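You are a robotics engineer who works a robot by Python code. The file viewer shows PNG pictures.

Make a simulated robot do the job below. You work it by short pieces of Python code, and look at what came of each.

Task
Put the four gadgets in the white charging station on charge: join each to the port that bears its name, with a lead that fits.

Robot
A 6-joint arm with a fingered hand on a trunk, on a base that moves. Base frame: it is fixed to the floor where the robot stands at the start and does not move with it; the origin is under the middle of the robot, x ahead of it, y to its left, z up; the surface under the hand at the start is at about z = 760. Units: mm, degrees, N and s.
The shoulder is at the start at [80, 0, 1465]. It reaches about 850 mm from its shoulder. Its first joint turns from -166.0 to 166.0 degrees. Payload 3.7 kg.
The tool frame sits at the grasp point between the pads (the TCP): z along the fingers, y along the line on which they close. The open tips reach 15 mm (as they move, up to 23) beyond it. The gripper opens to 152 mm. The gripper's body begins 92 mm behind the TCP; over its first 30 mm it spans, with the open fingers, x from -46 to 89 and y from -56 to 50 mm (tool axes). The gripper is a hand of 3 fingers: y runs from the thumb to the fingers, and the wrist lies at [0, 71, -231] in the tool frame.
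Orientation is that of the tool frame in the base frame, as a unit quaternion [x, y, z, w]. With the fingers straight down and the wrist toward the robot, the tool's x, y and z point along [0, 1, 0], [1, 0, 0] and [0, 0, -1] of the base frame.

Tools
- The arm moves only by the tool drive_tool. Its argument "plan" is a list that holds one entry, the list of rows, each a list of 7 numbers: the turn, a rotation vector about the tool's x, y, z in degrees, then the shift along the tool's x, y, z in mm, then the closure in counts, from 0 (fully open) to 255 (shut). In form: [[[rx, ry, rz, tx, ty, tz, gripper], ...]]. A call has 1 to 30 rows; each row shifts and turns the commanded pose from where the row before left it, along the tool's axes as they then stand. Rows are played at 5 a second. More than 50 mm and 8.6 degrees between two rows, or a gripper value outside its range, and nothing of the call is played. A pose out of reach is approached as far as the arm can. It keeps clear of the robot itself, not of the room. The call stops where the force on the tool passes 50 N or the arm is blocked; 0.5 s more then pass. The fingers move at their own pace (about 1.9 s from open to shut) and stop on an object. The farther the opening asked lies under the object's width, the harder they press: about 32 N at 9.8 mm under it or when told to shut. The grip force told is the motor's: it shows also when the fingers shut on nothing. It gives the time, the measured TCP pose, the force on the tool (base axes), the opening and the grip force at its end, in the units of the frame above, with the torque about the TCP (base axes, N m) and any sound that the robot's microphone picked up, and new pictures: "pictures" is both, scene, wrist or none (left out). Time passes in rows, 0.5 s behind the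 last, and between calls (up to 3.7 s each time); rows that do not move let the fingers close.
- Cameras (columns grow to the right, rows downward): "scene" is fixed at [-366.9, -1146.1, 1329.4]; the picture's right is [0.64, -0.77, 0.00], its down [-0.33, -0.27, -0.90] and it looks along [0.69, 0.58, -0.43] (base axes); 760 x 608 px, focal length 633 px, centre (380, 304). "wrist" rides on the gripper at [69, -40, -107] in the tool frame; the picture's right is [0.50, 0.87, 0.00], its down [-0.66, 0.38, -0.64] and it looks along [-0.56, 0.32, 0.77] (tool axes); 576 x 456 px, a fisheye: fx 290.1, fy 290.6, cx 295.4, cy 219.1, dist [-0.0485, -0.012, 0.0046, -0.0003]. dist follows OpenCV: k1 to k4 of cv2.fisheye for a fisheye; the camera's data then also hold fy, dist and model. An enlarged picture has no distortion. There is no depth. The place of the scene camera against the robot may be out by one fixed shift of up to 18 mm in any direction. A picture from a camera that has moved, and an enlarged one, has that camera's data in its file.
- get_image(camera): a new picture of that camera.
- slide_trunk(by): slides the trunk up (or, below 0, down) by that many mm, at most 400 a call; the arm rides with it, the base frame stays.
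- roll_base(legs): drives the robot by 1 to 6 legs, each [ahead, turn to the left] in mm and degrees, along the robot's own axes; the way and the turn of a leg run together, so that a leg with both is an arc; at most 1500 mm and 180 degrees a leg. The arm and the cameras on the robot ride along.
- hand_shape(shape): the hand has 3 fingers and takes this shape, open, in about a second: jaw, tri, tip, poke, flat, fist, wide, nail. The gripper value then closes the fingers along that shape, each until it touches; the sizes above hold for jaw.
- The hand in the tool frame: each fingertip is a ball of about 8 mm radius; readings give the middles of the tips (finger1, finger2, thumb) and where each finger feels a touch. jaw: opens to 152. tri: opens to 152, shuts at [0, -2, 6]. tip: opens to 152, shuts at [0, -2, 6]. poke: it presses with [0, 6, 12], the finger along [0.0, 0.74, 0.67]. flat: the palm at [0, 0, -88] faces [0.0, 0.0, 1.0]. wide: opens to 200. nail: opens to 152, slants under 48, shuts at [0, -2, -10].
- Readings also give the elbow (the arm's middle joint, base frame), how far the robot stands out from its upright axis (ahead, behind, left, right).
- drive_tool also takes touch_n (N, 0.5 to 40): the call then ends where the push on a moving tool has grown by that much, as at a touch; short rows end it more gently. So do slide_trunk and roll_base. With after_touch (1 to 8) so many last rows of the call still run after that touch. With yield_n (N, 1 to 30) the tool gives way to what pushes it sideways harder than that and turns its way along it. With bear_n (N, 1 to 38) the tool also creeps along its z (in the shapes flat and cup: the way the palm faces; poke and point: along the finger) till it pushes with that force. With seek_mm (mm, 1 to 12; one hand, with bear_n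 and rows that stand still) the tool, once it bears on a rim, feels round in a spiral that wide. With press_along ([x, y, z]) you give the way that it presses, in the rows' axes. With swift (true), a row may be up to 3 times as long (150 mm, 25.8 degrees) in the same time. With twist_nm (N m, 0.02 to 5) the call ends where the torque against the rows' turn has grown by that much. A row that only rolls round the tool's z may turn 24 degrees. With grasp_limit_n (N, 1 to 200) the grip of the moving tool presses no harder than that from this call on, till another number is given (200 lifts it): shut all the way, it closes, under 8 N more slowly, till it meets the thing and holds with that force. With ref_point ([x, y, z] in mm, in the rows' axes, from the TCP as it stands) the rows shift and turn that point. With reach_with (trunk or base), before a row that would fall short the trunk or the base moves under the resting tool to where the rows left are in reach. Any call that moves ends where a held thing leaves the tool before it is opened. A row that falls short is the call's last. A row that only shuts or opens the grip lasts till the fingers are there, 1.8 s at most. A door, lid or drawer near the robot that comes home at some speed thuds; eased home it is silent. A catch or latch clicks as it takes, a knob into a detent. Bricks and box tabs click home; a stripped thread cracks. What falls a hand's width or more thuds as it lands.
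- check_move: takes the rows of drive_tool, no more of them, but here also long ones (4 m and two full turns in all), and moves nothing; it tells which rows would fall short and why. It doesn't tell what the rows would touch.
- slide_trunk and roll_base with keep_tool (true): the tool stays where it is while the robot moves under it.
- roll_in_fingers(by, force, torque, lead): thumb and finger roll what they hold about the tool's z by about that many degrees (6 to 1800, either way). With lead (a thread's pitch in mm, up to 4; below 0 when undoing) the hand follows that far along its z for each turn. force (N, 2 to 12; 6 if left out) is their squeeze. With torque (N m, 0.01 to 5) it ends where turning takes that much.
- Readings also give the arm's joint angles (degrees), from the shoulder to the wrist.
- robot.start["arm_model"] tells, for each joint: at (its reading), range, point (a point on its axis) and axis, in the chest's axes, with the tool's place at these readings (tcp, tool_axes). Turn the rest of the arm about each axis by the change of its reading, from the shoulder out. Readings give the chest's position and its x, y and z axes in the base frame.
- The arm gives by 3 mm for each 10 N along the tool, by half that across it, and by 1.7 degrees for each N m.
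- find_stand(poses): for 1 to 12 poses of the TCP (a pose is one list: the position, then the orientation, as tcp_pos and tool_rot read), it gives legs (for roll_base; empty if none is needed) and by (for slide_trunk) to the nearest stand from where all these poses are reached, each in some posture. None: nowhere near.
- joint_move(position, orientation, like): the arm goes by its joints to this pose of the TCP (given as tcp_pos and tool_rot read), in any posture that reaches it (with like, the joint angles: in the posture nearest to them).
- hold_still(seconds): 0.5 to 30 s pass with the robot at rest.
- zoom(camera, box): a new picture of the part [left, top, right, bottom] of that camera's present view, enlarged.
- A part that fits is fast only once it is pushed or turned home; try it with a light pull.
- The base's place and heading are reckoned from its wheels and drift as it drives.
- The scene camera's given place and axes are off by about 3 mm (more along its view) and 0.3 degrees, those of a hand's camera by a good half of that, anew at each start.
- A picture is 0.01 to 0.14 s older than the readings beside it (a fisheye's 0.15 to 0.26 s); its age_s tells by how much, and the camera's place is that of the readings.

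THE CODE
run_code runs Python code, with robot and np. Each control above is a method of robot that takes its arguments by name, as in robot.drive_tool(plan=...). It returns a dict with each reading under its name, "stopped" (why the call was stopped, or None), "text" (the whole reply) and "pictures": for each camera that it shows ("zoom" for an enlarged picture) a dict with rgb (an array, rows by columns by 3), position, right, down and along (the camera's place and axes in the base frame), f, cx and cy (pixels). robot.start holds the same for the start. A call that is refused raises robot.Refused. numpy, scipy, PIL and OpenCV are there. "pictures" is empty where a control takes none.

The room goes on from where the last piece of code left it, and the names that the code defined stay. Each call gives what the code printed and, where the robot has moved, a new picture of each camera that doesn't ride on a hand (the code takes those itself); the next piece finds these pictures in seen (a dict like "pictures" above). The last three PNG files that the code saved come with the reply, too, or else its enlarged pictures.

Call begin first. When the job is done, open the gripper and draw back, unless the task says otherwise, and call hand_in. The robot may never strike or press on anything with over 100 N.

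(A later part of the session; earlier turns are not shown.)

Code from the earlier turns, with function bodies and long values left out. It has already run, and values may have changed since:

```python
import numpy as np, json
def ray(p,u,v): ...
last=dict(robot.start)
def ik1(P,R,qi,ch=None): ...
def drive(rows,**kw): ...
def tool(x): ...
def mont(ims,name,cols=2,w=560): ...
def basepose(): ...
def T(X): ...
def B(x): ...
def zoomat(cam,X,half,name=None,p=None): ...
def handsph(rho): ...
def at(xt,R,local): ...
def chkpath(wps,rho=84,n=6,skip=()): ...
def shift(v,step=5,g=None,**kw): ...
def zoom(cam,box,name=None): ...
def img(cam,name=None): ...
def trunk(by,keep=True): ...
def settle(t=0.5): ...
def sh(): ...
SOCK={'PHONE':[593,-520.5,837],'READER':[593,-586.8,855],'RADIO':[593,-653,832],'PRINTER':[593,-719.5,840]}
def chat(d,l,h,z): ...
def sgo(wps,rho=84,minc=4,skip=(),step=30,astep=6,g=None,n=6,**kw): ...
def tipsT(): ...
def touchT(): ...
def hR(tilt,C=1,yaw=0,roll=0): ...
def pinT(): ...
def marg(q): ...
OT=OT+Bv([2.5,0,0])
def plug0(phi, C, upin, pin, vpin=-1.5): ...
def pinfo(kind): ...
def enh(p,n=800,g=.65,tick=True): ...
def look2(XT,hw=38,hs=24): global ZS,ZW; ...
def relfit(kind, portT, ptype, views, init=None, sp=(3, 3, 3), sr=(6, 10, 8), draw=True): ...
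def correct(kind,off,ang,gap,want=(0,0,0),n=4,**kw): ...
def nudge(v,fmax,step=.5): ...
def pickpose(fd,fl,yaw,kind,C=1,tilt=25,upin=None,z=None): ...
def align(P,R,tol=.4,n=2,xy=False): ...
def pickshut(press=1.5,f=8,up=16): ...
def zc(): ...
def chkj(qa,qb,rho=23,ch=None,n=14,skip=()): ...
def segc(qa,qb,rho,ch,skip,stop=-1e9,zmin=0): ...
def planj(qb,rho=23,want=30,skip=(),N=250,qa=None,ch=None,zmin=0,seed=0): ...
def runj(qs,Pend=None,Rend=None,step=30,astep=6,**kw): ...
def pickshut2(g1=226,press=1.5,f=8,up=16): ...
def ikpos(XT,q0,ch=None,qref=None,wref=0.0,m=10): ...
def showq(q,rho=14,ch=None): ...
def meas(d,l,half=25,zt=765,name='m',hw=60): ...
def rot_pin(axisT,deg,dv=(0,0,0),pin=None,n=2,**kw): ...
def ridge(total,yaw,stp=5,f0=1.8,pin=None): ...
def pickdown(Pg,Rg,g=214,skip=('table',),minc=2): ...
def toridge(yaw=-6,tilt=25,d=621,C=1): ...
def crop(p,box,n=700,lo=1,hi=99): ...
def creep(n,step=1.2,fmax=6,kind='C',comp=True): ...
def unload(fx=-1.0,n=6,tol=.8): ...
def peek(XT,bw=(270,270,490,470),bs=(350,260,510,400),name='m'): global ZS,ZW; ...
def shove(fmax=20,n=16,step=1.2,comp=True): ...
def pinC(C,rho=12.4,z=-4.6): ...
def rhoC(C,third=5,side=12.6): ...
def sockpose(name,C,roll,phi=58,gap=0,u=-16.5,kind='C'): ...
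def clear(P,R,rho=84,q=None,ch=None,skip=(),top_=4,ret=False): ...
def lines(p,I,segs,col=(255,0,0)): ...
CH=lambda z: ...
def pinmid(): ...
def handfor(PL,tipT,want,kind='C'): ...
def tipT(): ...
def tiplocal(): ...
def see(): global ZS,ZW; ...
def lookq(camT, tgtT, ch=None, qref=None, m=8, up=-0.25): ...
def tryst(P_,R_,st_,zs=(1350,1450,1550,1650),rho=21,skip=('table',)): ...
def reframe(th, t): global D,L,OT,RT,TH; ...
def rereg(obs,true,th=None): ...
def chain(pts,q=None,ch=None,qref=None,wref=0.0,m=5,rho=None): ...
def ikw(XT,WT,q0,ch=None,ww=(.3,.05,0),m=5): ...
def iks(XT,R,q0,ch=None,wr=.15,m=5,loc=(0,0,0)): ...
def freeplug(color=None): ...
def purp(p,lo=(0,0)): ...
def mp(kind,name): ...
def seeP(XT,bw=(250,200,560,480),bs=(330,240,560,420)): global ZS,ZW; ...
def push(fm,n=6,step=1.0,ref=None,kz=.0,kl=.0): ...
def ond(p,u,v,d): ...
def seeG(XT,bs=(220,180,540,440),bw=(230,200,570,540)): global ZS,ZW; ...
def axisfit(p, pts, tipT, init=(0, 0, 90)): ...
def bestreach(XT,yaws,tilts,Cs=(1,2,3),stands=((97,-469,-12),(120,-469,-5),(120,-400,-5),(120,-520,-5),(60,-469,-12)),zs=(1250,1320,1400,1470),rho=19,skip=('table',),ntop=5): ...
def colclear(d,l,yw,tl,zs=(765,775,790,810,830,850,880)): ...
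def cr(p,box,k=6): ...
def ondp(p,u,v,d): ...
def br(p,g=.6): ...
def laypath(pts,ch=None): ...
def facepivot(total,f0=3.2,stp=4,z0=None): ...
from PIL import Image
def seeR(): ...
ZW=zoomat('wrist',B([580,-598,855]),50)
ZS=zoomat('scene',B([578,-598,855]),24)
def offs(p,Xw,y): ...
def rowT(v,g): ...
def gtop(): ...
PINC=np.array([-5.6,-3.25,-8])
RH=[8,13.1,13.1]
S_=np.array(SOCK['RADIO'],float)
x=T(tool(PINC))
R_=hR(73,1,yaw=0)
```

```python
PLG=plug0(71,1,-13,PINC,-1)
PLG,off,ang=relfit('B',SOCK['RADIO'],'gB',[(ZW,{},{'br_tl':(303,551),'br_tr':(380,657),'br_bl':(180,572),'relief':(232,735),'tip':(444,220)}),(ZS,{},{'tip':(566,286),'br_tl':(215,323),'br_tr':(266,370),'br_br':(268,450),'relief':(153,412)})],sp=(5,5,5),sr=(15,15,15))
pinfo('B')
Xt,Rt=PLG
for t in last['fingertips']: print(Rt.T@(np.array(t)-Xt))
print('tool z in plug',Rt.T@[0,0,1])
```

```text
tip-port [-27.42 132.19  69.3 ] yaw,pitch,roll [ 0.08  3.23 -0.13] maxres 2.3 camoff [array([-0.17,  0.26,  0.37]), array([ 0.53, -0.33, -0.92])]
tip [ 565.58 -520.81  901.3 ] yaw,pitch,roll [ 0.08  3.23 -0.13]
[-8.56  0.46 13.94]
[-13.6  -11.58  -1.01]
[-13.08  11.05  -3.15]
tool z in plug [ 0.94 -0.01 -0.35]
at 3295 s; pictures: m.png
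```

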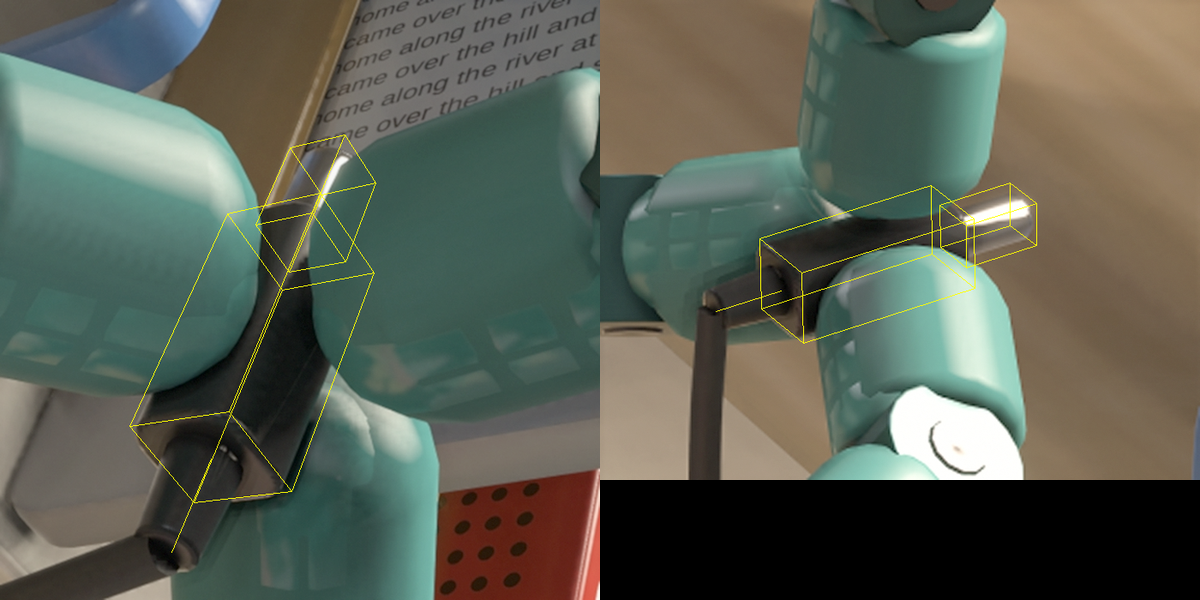

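```python
W1=img('wrist');S1=zoomat('scene',B([490,-640,800]),110)
enh(W1,n=1000).save('zw.png');enh(S1,n=1000).save('zs.png')
```

```text
at 3295 s; pictures: zw.png, zs.png
```

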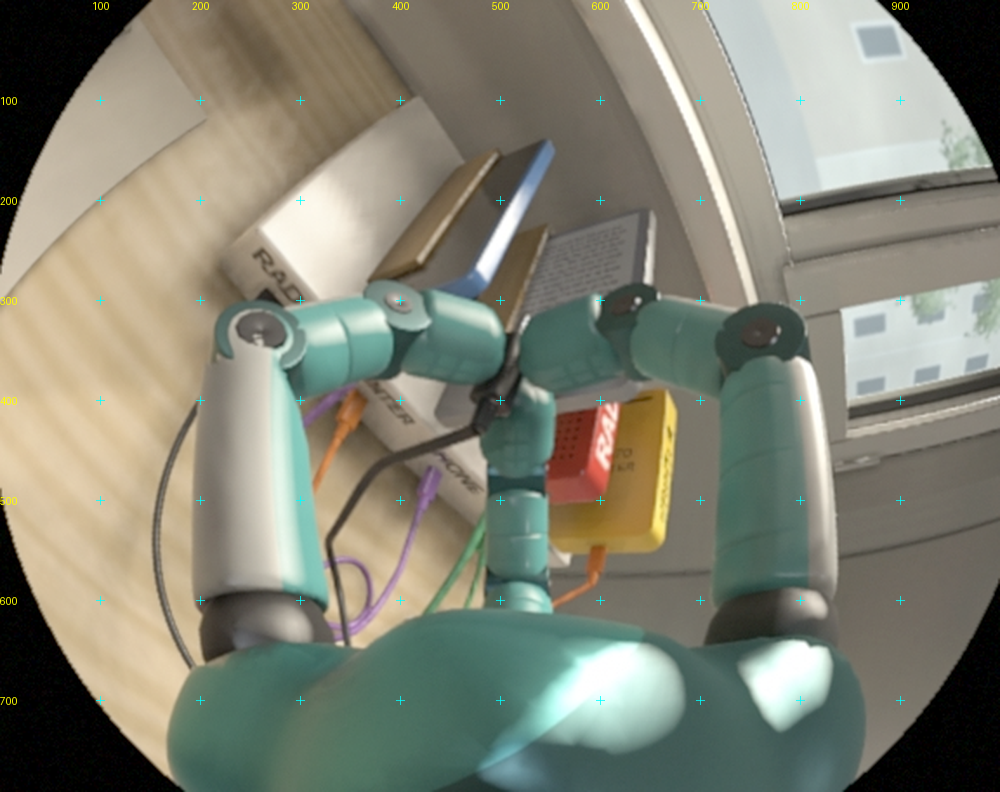

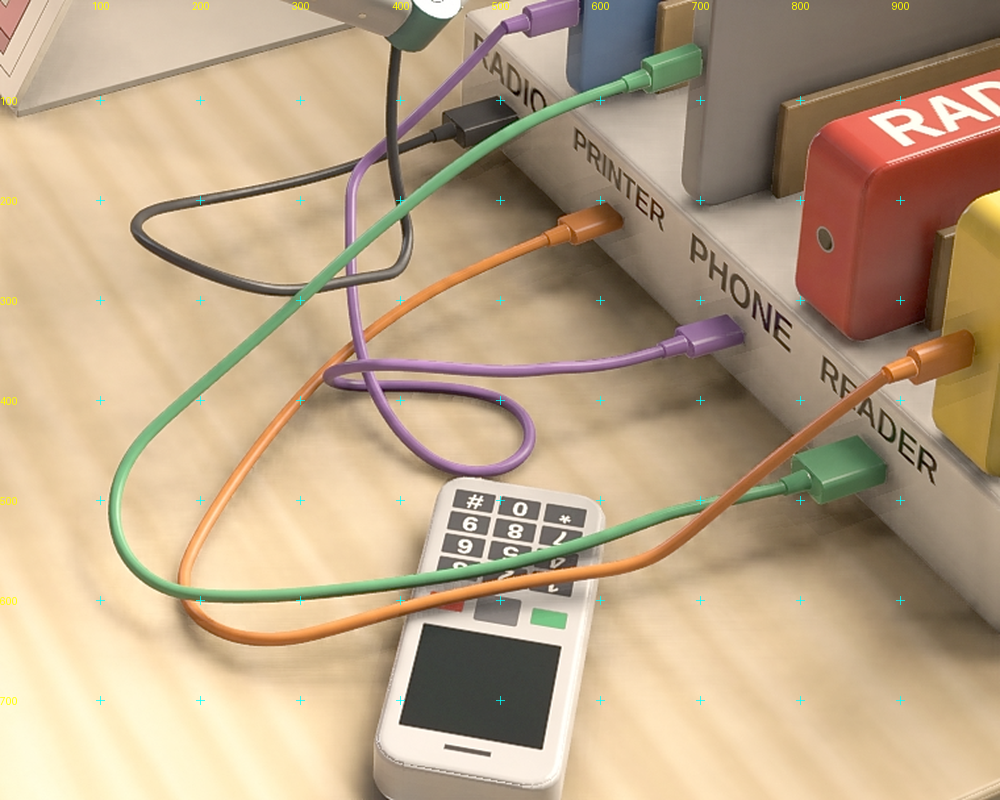

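```python
def onvp(p,u,v,a,b):
    o,d=ray(p,u,v);a=B([*a,760]);b=B([*b,760]);n=np.cross(b-a,[0,0,1]);return o+d*((a-o)@n)/(d@n)
k=S1['rgb'].shape[1]/1000
GS=np.array([T(onvp(S1,u*k,v*k,(566,-586),(385,-612))) for u,v in [(625,80),(550,110),(480,150),(400,212),(320,283),(230,360),(150,432),(116,500)]])
OS=np.array([T(onvp(S1,u*k,v*k,(566,-719),(440,-705))) for u,v in [(888,373),(820,420),(740,485),(670,545),(630,566),(500,586),(400,610)]])
print(GS,OS)
def dens(Pl,n=8): return np.vstack([np.linspace(a,b,n,endpoint=False) for a,b in zip(Pl[:-1],Pl[1:])]+[Pl[-1:]])
def cclear(P,R,Pl,rho=RH):
    S_,N=handsph(rho);X=((S_[:,:3]@R.T+P)-OT)@RT;Q=dens(Pl)
    dd=np.linalg.norm(X[:,None]-Q[None],axis=2)-S_[:,3:4]-1.8;i,j=np.unravel_index(dd.argmin(),dd.shape);return round(dd[i,j],1),N[i],X[i].round(0),Q[j].round(0)
S_=np.array(SOCK['RADIO'],float)
for dv in ([9,0,0],[0,0,0],[-15,0,0],[-15,-5,15],[-15,-8,30],[-15,-8,45],[-15,-8,60]):
    P_,R_=handfor(PLG,S_+dv,(0,0,0),'B');print(dv,cclear(P_,R_,GS),cclear(P_,R_,OS),clear(P_,R_,RH,top_=2))
```

```text
[[ 565.78 -586.03  855.09]
 [ 535.9  -590.32  855.86]
 [ 509.22 -594.16  852.28]
 [ 479.86 -598.37  842.59]
 [ 451.34 -602.47  830.  ]
 [ 420.05 -606.97  817.19]
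 [ 392.92 -610.86  804.85]
 [ 381.33 -612.53  786.64]] [[ 560.3  -718.37  839.75]
 [ 540.44 -716.16  829.87]
 [ 517.52 -713.61  814.95]
 [ 497.6  -711.4   800.84]
 [ 485.91 -710.1   797.44]
 [ 447.65 -705.85  803.17]
 [ 419.31 -702.7   804.53]]
[9, 0, 0] (np.float64(4.6), 'palm', array([ 486., -621.,  852.]), array([ 484., -598.,  844.])) (np.float64(-0.3), 'f2.1.1.0', array([ 534., -702.,  824.]), array([ 532., -715.,  824.])) [(-2.0, 'gRADIO', 'f1.0.1.0'), (18.3, 'pO2', 'f2.1.0.3')]
[0, 0, 0] (np.float64(4.6), 'palm', array([ 477., -621.,  852.]), array([ 476., -599.,  841.])) (np.float64(-0.8), 'f2.1.1.0', array([ 525., -702.,  824.]), array([ 526., -715.,  821.])) [(7.0, 'gRADIO', 'f1.0.1.0'), (22.4, 'pO2', 'f2.1.0.3')]
[-15, 0, 0] (np.float64(2.7), 'f3.2.0.7', array([ 486., -613.,  838.]), array([ 484., -598.,  844.])) (np.float64(2.4), 'f2.1.1.0', array([ 510., -702.,  824.]), array([ 515., -713.,  813.])) [(22.0, 'gRADIO', 'f1.0.1.0'), (30.3, 'pO2', 'f2.0.1.0')]
[-15, -5, 15] (np.float64(3.9), 'f3.2.0.3', array([ 499., -613.,  845.]), array([ 495., -596.,  847.])) (np.float64(9.8), 'f2.1.0.7', array([ 521., -700.,  839.]), array([ 529., -715.,  822.])) [(22.9, 'gRADIO', 'f1.0.0.7'), (25.3, 'pO2', 'f2.0.1.0')]
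[-15, -8, 30] (np.float64(3.8), 'f3.1.1.0', array([ 511., -612.,  852.]), array([ 509., -594.,  852.])) (np.float64(18.9), 'f2.1.0.3', array([ 532., -697.,  854.]), array([ 540., -716.,  830.])) [(23.7, 'gRADIO', 'f1.0.0.0'), (23.8, 'pO2', 'f2.0.1.0')]
[-15, -8, 45] (np.float64(9.2), 'f3.1.1.0', array([ 511., -612.,  867.]), array([ 509., -594.,  852.])) (np.float64(30.5), 'f2.1.0.3', array([ 532., -697.,  869.]), array([ 548., -717.,  834.])) [(28.8, 'gRADIO', 'f3.0.0.0'), (29.5, 'pO2', 'f2.0.1.0')]
[-15, -8, 60] (np.float64(20.6), 'f3.1.1.0', array([ 511., -612.,  882.]), array([ 513., -594.,  853.])) (np.float64(42.5), 'f2.0.1.0', array([ 543., -690.,  884.]), array([ 560., -718.,  840.])) [(34.1, 'gRADIO', 'f3.0.0.0'), (39.2, 'pO2', 'f2.0.1.0')]
at 3295 s; pictures: none, as the robot has not moved
```

```python
print(basepose() if callable(basepose) else basepose, last['chest position'])
qn=np.array(last['joint angles'])
for z in (1450,1410,1380,1350,1320):
    ch=chat(40,-460,-12,z)
    for dv in ([9,0,0],[-40,0,0],[-30,-5,68],[-30,130,68]):
        P_,R_=handfor(PLG,S_+dv,(0,0,0),'B');q,e=ik1(P_,R_,qn,ch);print(z,dv,q.round(0),round(e,1),round(marg(q)))
```

```text
(np.float64(40.26243756445925), np.float64(-459.99451069550963), np.float64(-12.096363982551082)) [-307.1, -374.0, 1452.9]
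1450 [9, 0, 0] [ 29.  29.   0.  13.  68. -60. -49.] 7.7 11
1450 [-40, 0, 0] [ 35.  17.   0.  35.  61. -68. -42.] 0.0 33
1450 [-30, -5, 68] [ 34.   9.   0.  66.  56. -79. -22.] 0.0 36
1450 [-30, 130, 68] [ 12.  -5.   0.  82.  57. -63.  -7.] 0.0 52
1410 [9, 0, 0] [ 29.  18.   0.  46.  60. -69. -29.] 0.0 44
1410 [-40, 0, 0] [ 35.  10.   0.  58.  57. -76. -28.] 0.0 39
1410 [-30, -5, 68] [ 34.   7.   0.  78.  55. -85. -13.] 0.0 30
1410 [-30, 130, 68] [ 12.  -7.   0.  93.  53. -68.   1.] 0.0 47
1380 [9, 0, 0] [ 29.  14.   0.  59.  57. -74. -20.] 0.0 41
1380 [-40, 0, 0] [ 35.   7.   0.  69.  56. -81. -21.] 0.0 34
1380 [-30, -5, 68] [ 34.   6.   0.  86.  55. -89.  -8.] 0.0 26
1380 [-30, 130, 68] [ 12.  -8.   0. 101.  51. -72.   7.] 0.0 43
1350 [9, 0, 0] [ 29.  12.   0.  69.  56. -79. -13.] 0.0 36
1350 [-40, 0, 0] [ 35.   5.   0.  78.  55. -85. -15.] 0.0 30
1350 [-30, -5, 68] [ 34.   5.   0.  93.  55. -93.  -2.] 0.0 22
1350 [-30, 130, 68] [ 12.  -8.   0. 107.  50. -77.  12.] 0.0 38
1320 [9, 0, 0] [ 29.  10.   0.  78.  55. -83.  -7.] 0.0 32
1320 [-40, 0, 0] [ 35.   4.   0.  86.  55. -89.  -9.] 0.0 26
1320 [-30, -5, 68] [ 34.   6.   0.  99.  55. -97.   3.] 0.0 18
1320 [-30, 130, 68] [ 12.  -7.   0. 113.  49. -81.  17.] 0.0 34
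at 3295 s; pictures: none, as the robot has not moved
```

```python
trunk(-65);settle();sh()
wp=[handfor(PLG,x,(0,0,0),'B') for x in ([540,-540,903],[545,-660,900])]
sgo(wp,rho=RH,step=8,astep=2,skip=('table',));settle();sh();pinfo('B')
a=zoomat('scene',B([500,-620,820]),110);b=img('wrist')
mont([a,b],'m',w=700)
```

```text
trunk None 1387.7
T [ 551.66 -520.44  901.5 ] F [ 0.1  -0.27 -0.39] w 9.0 gf 3.3 tips [[9.2, 4.9, -11.0], [-10.5, 7.2, -10.3], [-0.5, -13.2, -9.4]] touch [None, [-7.8, 1.2, -9.7], [-1.9, -6.9, -10.2]]
worst ((48.8, 'pG2', 'f2.0.1.0'), array([ 547.85, -523.73,  901.81])) ikerr 0.0 q [ 37.15   4.68   0.    85.27  54.64 -90.52 -10.63]
T [ 534.09 -659.93  900.7 ] F [-0.42 -0.2  -0.05] w 9.0 gf 2.9 tips [[9.2, 4.9, -11.0], [-11.1, 6.4, -9.8], [-0.5, -13.2, -9.4]] touch [None, [-8.8, 0.6, -9.8], [-2.7, -8.1, -10.3]]
tip [ 545.31 -659.77  900.41] yaw,pitch,roll [-0.1   0.24 -0.24]
at 3302 s; pictures: scene, m.png
```

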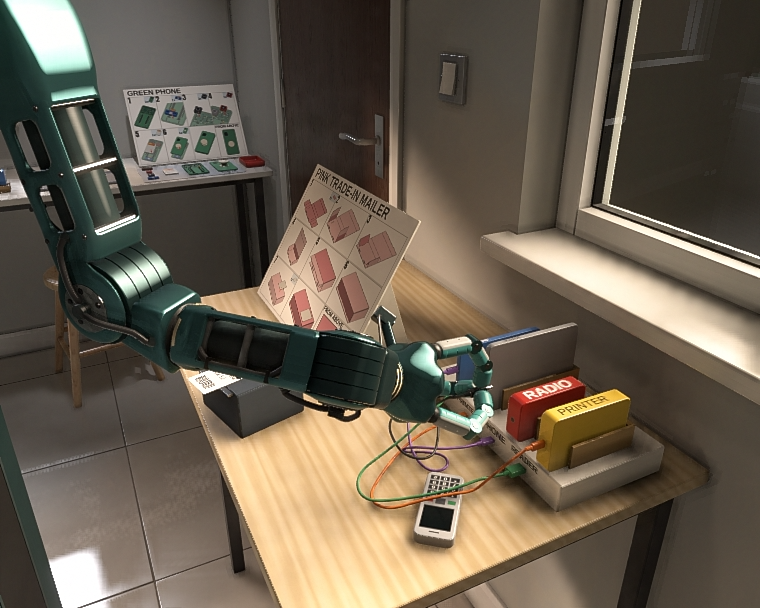

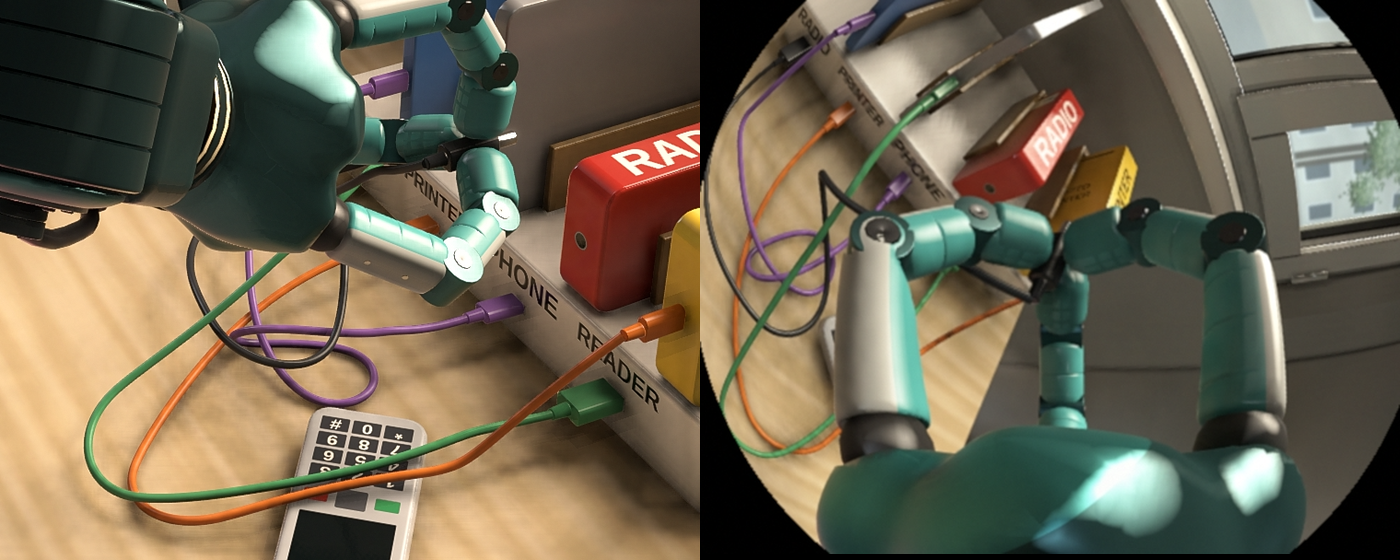

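```python
wp=[handfor(PLG,x,(0,0,0),'B') for x in ([572,-660,880],[574,-660,860])]
sgo(wp,rho=RH,step=5,astep=2,skip=('table',),touch_n=3);settle();sh();pinfo('B')
a=zoomat('scene',B([530,-640,820]),80);b=img('wrist')
mont([a,b],'m',w=700)
```

```text
worst ((26.9, 'pO2', 'f2.0.1.0'), array([ 562.78, -660.19,  860.33])) ikerr 0.0 q [ 33.5    9.92   0.    69.53  55.43 -81.51 -17.15]
T [ 562.45 -659.    860.5 ] F [-0.41 -0.   -0.32] w 9.0 gf 3.4 tips [[9.2, 4.9, -11.0], [-11.1, 6.4, -9.8], [-0.5, -13.2, -9.4]] touch [None, [-8.1, 1.8, -8.8], [-3.6, -7.9, -9.9]]
tip [ 573.67 -658.73  860.16] yaw,pitch,roll [ 0.46 -0.05  0.16]
at 3305 s; pictures: scene, m.png
```

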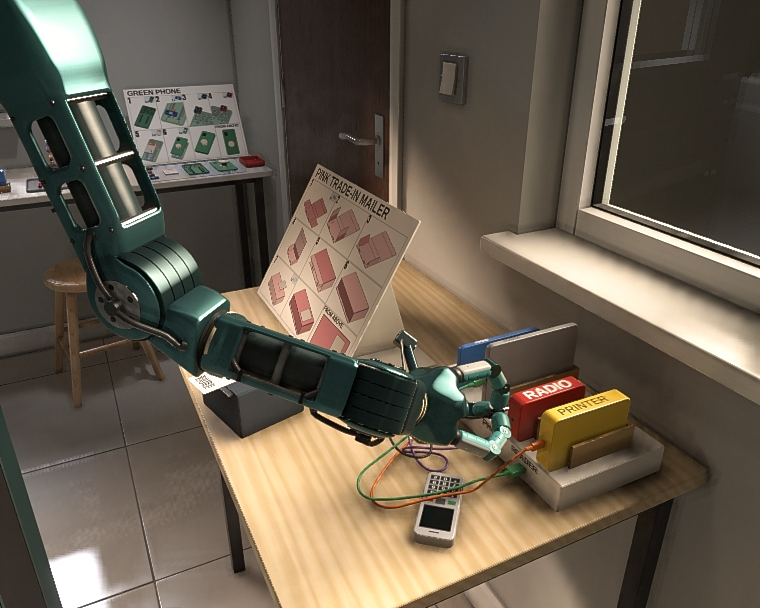

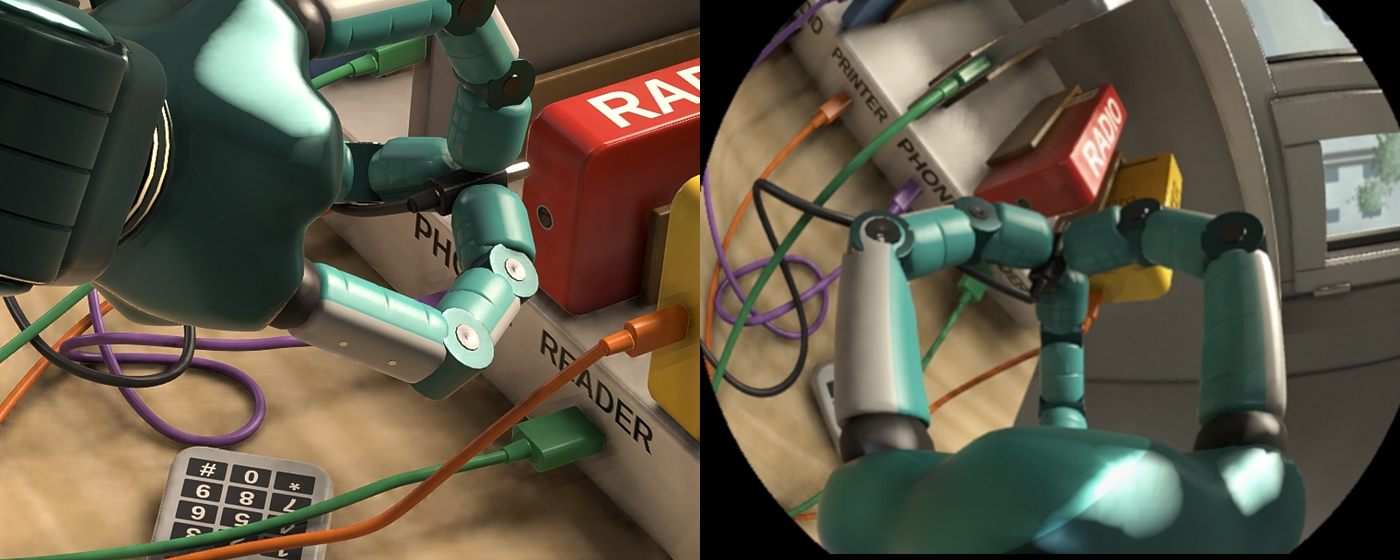

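```python
a=zoom('wrist',[20,110,170,260]);enh(a).save('zw.png')
```

```text
at 3305 s; pictures: zw.png
```

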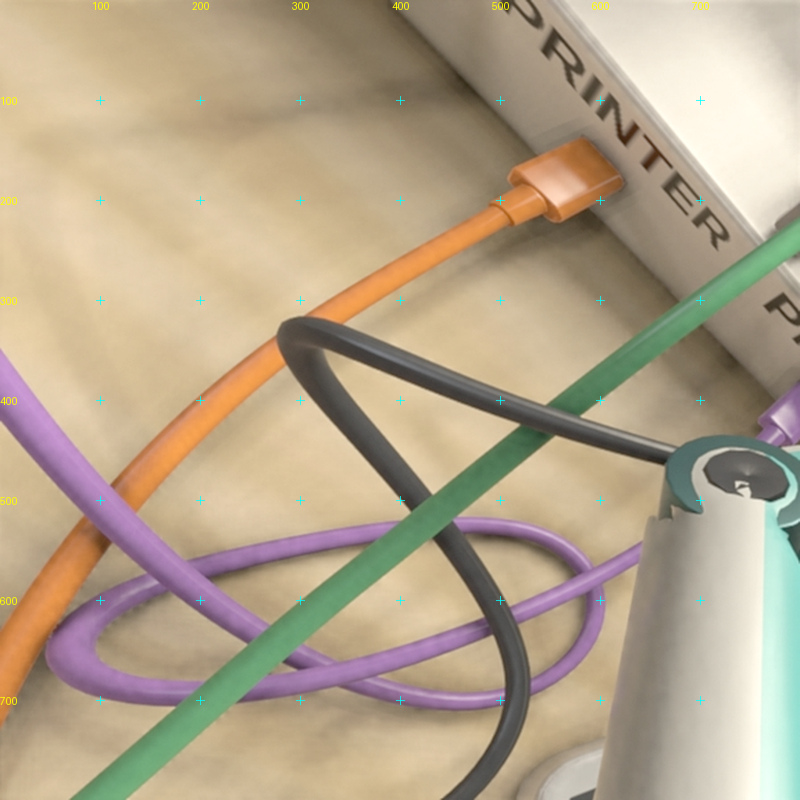

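```python
wp=[handfor(PLG,x,(0,0,0),'B') for x in ([577,-657,845],[581,-654.8,832])]
sgo(wp,rho=RH,step=3,astep=2,skip=('table',),touch_n=3);settle();sh();pinfo('B')
look2([588,-653,832],hw=48,hs=24)
b=img('wrist');Image.fromarray(b['rgb']).save('w.png')
```

```text
worst ((19.0, 'gRADIO', 'f1.0.1.0'), array([ 569.78, -654.99,  832.33])) ikerr 0.0 q [ 32.07  12.43   0.    59.43  56.89 -76.12 -22.79]
T [ 571.24 -656.97  831.9 ] F [-0.31 -0.15 -0.02] w 9.0 gf 3.5 tips [[9.2, 4.9, -11.0], [-11.1, 6.4, -9.8], [-0.5, -13.2, -9.4]] touch [None, [-8.0, 1.3, -10.1], [-3.5, -7.5, -9.7]]
tip [ 582.46 -656.81  831.53] yaw,pitch,roll [-0.19 -0.18  0.22]
at 3309 s; pictures: scene, zw.png, zs.png, w.png
```

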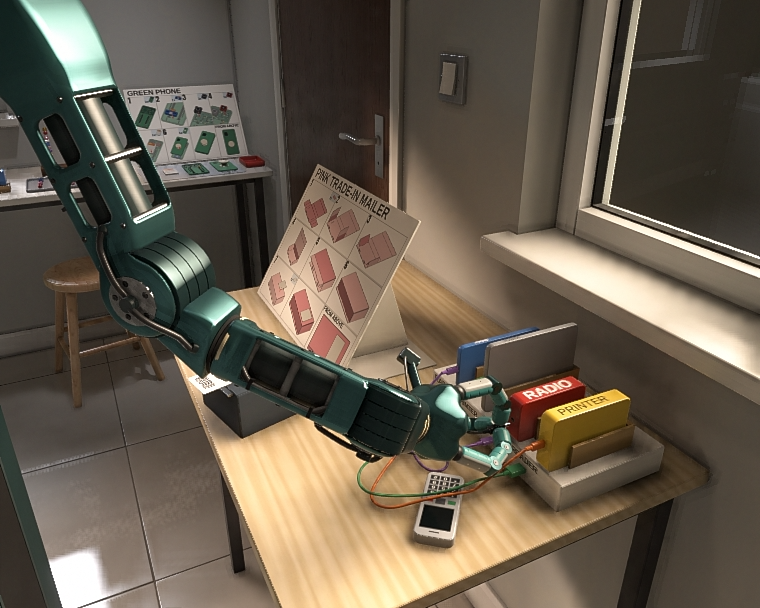

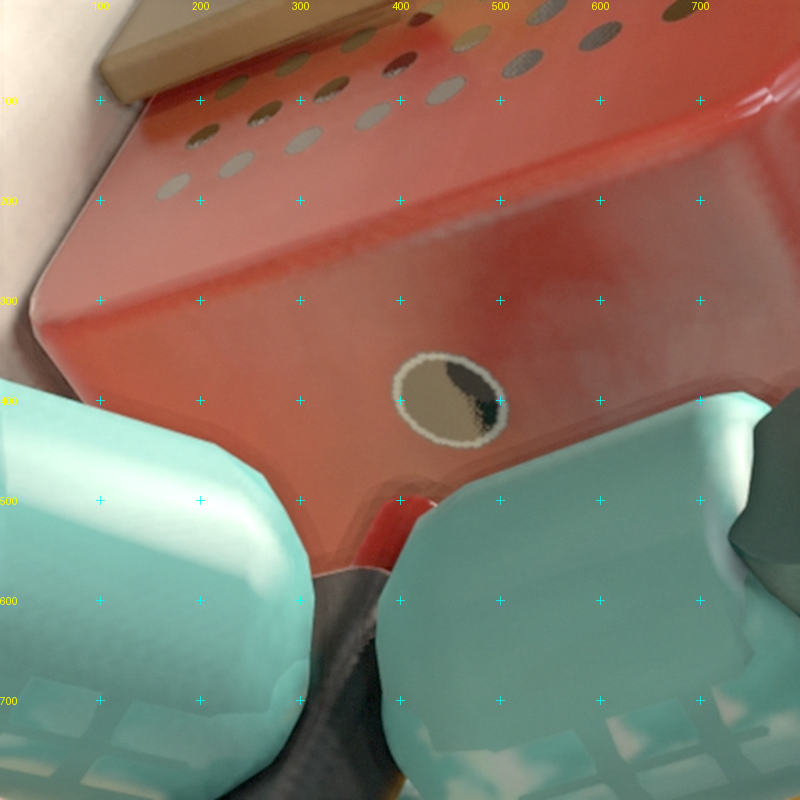

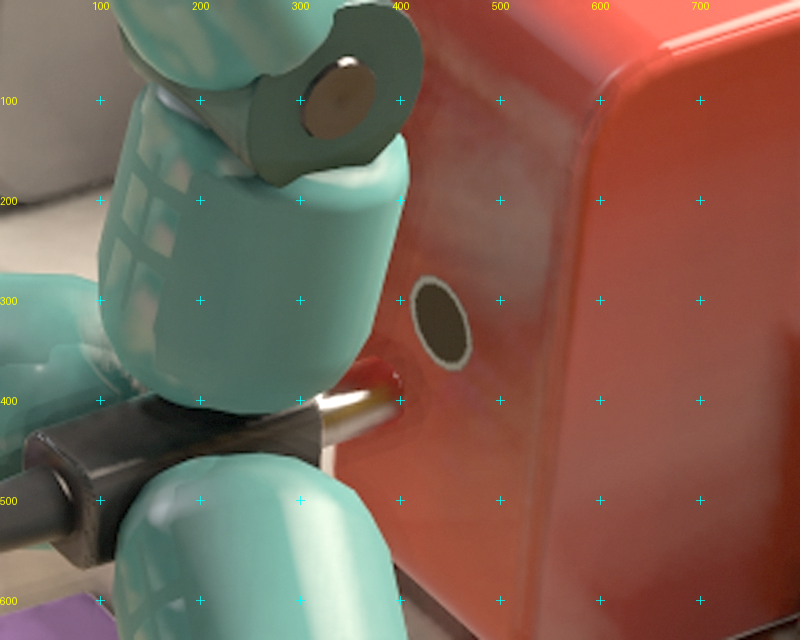

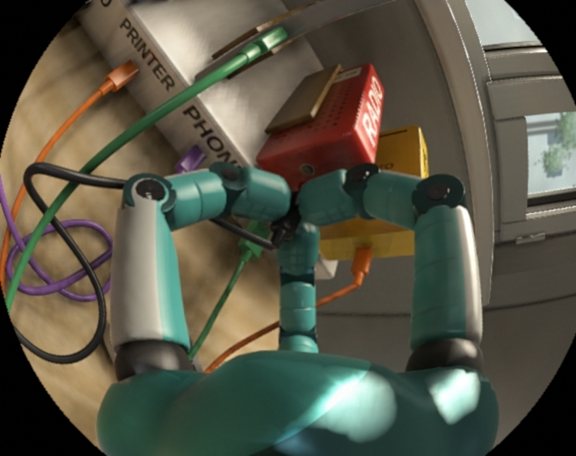

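```python
look2([572,-655,832],hw=60,hs=24)
```

```text
at 3309 s; pictures: zw.png, zs.png
```

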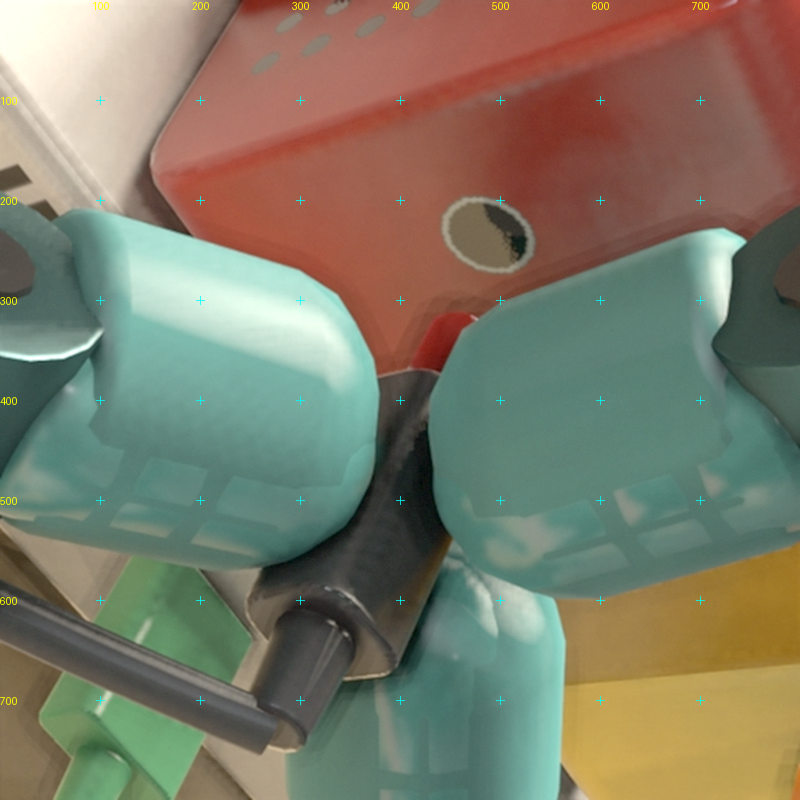

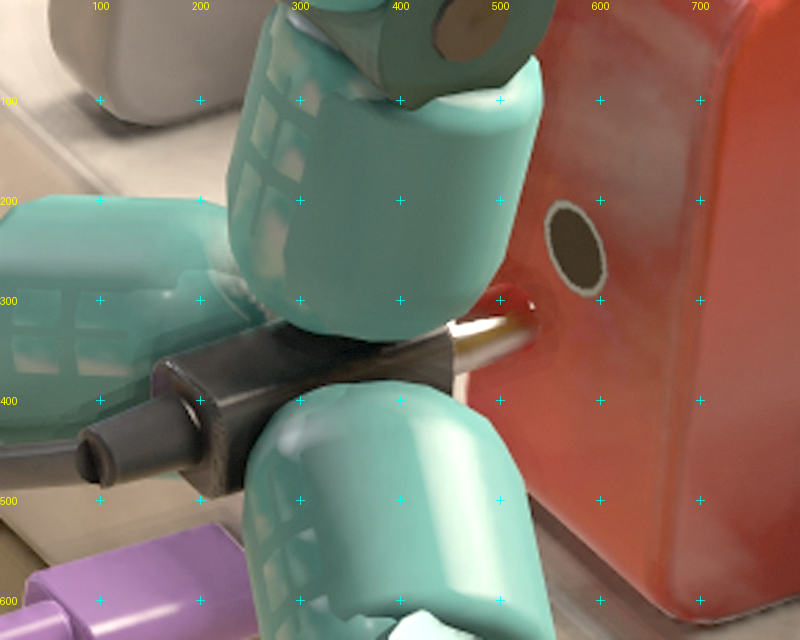

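```python
PLG,off,ang=relfit('B',SOCK['RADIO'],'gB',[(ZW,{'cc':(488,234)},{'br_tl':(340,586),'br_tr':(399,668),'br_bl':(244,603),'relief':(282,728),'tip':(461,330)}),(ZS,{'cc':(576,248)},{'tip':(519,314),'br_tl':(158,364),'br_tr':(214,412),'br_br':(214,497),'relief':(96,457)})])
pinfo('B')
```

```text
tip-port [-7.92 -3.08 -1.72] yaw,pitch,roll [-1.03  0.92 -1.22] maxres 3.5 camoff [array([ 0.63,  2.35, -1.12]), array([ 1.12, -0.24,  1.41])]
tip [ 585.08 -656.08  830.28] yaw,pitch,roll [-1.03  0.92 -1.22]
at 3309 s; pictures: m.png
```

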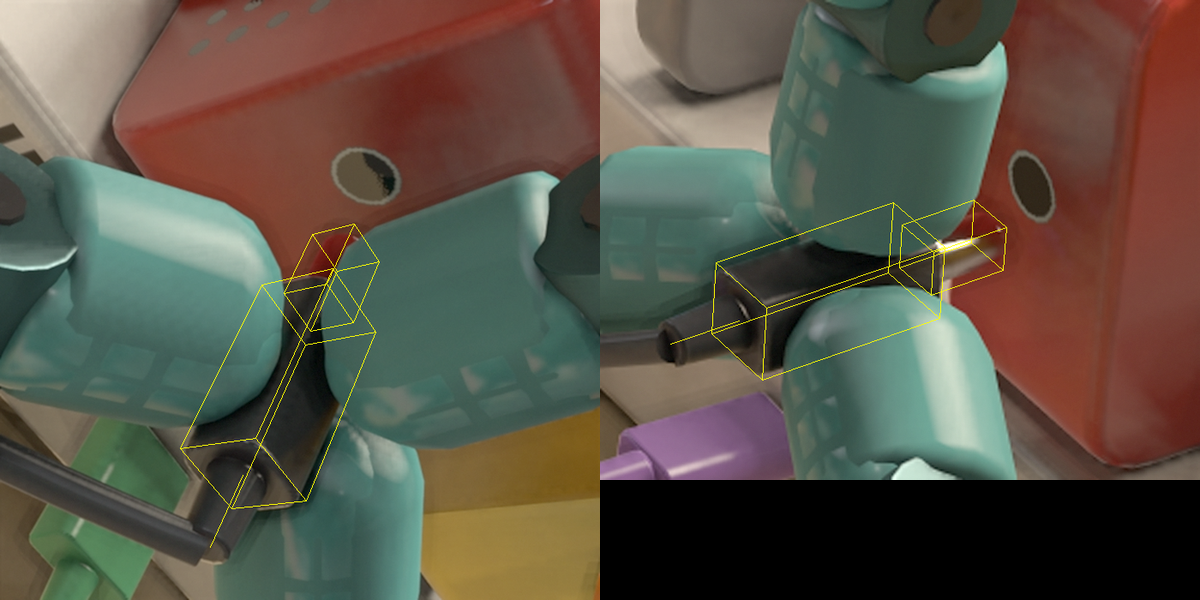

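```python
correct('B',off,ang,3.5,touch_n=3);settle();sh();pinfo('B')
look2([578,-654,832],hw=60,hs=24)
```

```text
T [ 575.57 -653.38  834.1 ] F [-0.37 -0.23 -0.12] w 9.0 gf 2.2 tips [[9.2, 4.9, -11.0], [-11.1, 6.4, -9.8], [-0.5, -13.2, -9.4]] touch [None, [-8.4, 0.6, -9.9], [-2.8, -7.9, -9.6]]
tip [ 589.37 -652.28  832.27] yaw,pitch,roll [-0.27 -0.02 -0.34]
at 3310 s; pictures: scene, zw.png, zs.png
```

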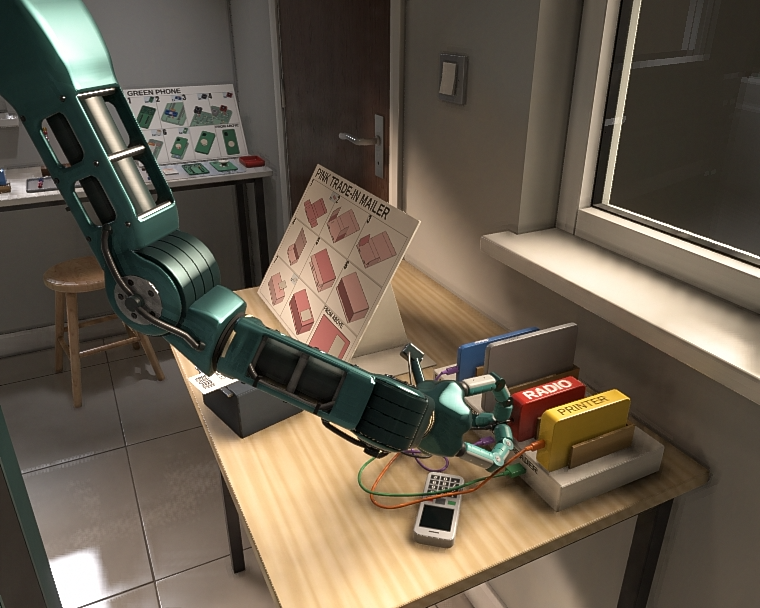

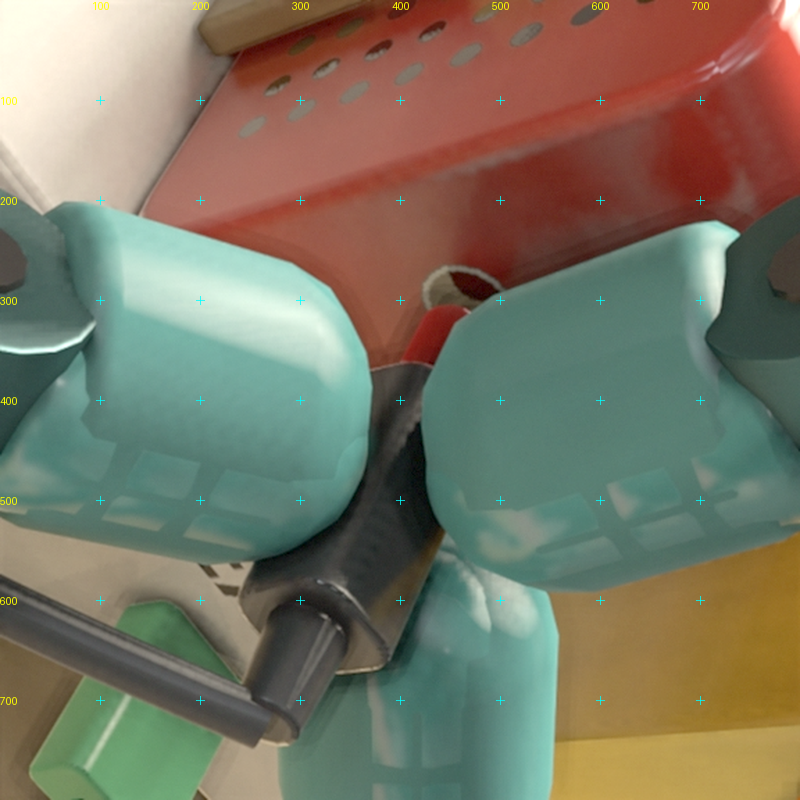

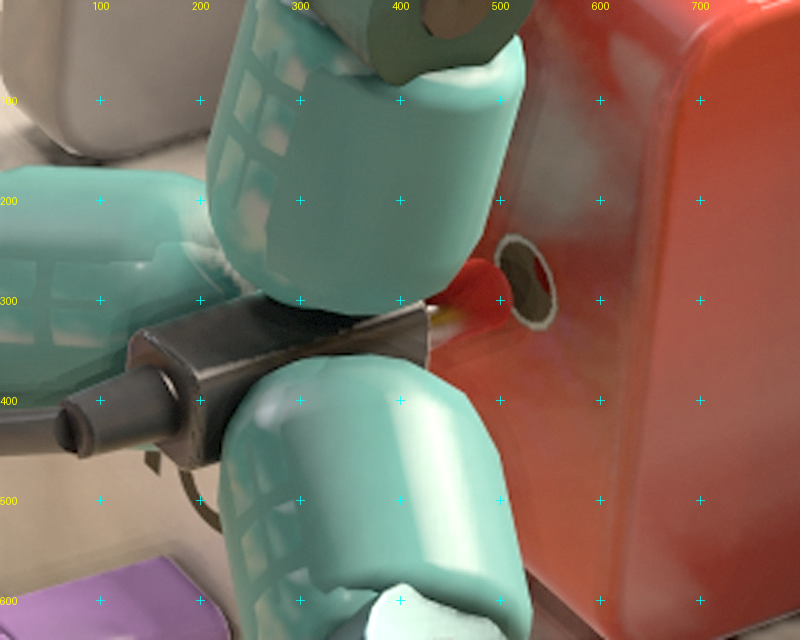

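```python
PLG,off,ang=relfit('B',SOCK['RADIO'],'gB',[(ZW,{'cc':(470,304)},{'br_tl':(331,580),'br_tr':(390,662),'br_bl':(236,597),'relief':(273,722),'tip':(453,324)}),(ZS,{'cc':(526,282)},{'tip':(494,291),'br_tl':(134,334),'br_tr':(191,383),'br_br':(192,468),'relief':(74,427)})],draw=False)
correct('B',off,ang,1.8,want=ang,touch_n=3);settle();sh();pinfo('B')
creep(5,step=1.0,fmax=3,kind='B')
look2([578,-654,832],hw=60,hs=24)
```

```text
tip-port [-3.01  0.47 -0.21] yaw,pitch,roll [-0.49 -0.21 -0.99] maxres 3.1 camoff [array([ 1.75,  2.15, -1.02]), array([1.49, 0.2 , 1.05])]
T [ 577.35 -653.49  833.7 ] F [-0.36 -0.04  0.15] w 9.0 gf 3.3 tips [[9.2, 4.9, -11.0], [-11.1, 6.4, -9.8], [-0.5, -13.2, -9.4]] touch [None, [-8.1, 1.1, -10.7], [-2.8, -7.7, -9.9]]
tip [ 591.77 -652.64  831.39] yaw,pitch,roll [-0.49 -0.21 -0.99]
[ 591.08 -653.23  831.69] F [-0.31  0.65  0.42] w 9.0 gf 3.4 [None, [-8.6, 1.4, -10.4], [-3.2, -7.8, -9.7]] None
[ 593.16 -653.26  830.49] F [-0.44 -0.03 -0.11] w 9.0 gf 3.3 [None, [-8.8, 0.9, -10.1], [-3.1, -7.6, -10.1]] None
[ 592.98 -652.63  832.08] F [-0.7  -0.12 -0.16] w 9.1 gf 3.4 [None, [-7.9, 1.4, -9.4], [-2.6, -7.7, -10.5]] None
[ 595.66 -653.71  832.28] F [-1.87  0.13  0.08] w 9.2 gf 2.9 [None, [-7.7, 1.6, -10.5], [-2.6, -8.2, -9.7]] None
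[ 595.82 -653.57  831.98] F [-1.9  -0.13 -0.48] w 9.2 gf 3.6 [None, [-8.3, 0.8, -8.4], [-3.0, -7.1, -9.9]] None
at 3319 s; pictures: scene, zw.png, zs.png
```

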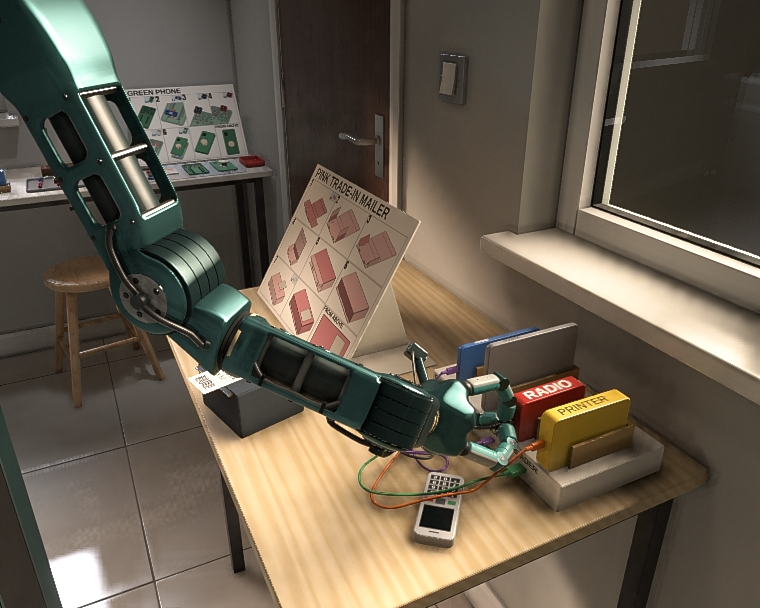

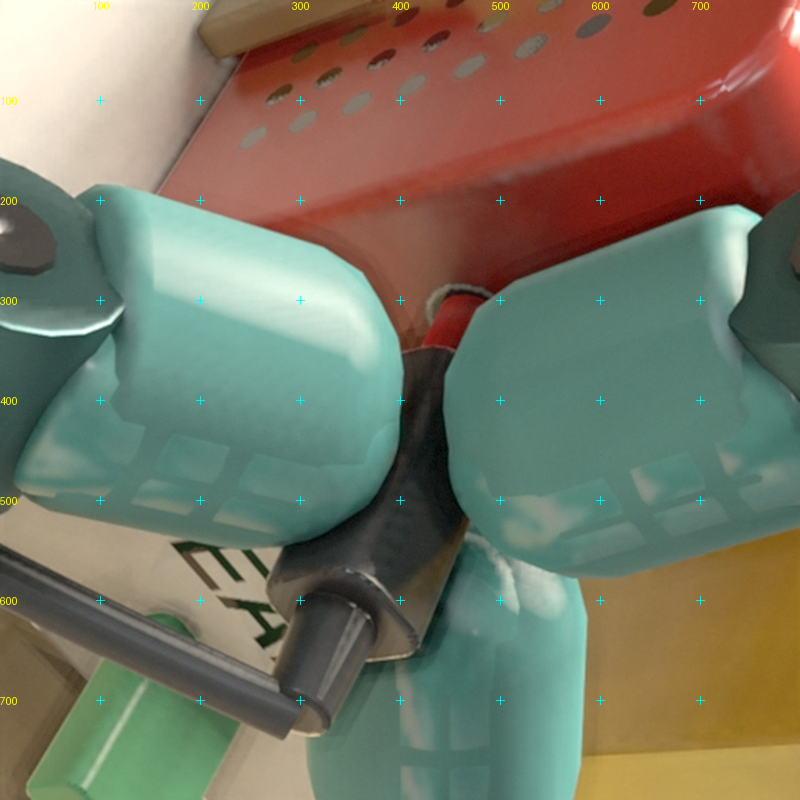

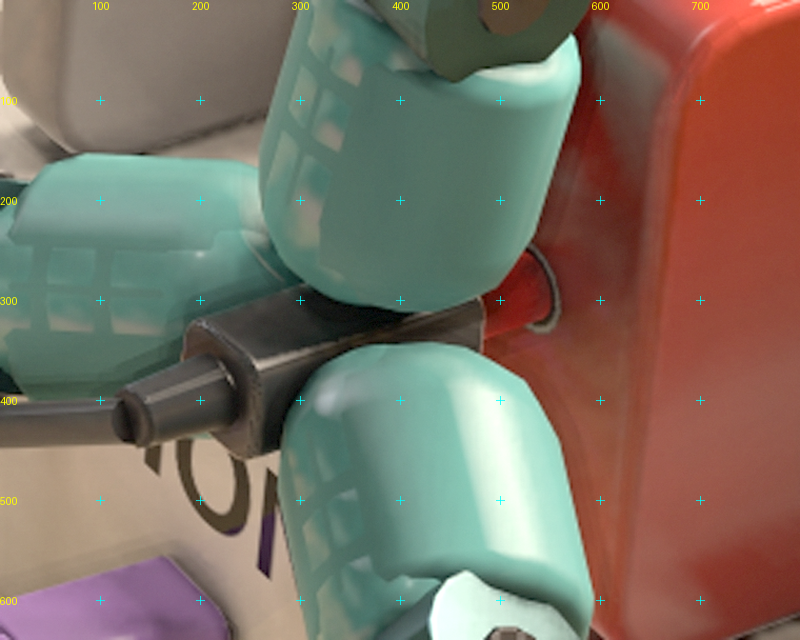

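```python
drive([[0,0,0,0,0,0,255]]*2,grasp_limit_n=8);settle();sh()
creep(6,step=1.0,fmax=5,kind='B')
look2([582,-654,834],hw=60,hs=28)
```

```text
T [ 581.   -654.39  832.9 ] F [-2.16  0.13  0.37] w 8.1 gf 7.7 tips [[6.9, 3.7, -12.3], [-10.7, 5.6, -10.0], [-0.4, -12.4, -9.4]] touch [[1.9, 1.5, -4.1], [-7.6, 1.1, -9.0], [-3.2, -7.1, -10.1]]
[ 595.96 -652.92  831.68] F [-3.59 -0.41  0.3 ] w 7.3 gf 7.7 [[2.2, 1.9, -5.2], [-7.5, 0.3, -8.7], [-3.0, -7.0, -9.2]] None
[ 596.04 -653.22  831.58] F [-3.32  0.62  0.35] w 7.3 gf 7.5 [[1.4, 0.8, -5.0], [-8.3, 0.5, -7.9], [-2.9, -7.3, -8.7]] None
[ 597.71 -653.53  831.28] F [-5.01  0.76  0.64] w 7.4 gf 8.3 [[2.8, 1.3, -4.6], [-8.7, 1.6, -7.9], [-2.6, -7.3, -8.5]] None
at 3324 s; pictures: scene, zw.png, zs.png
```

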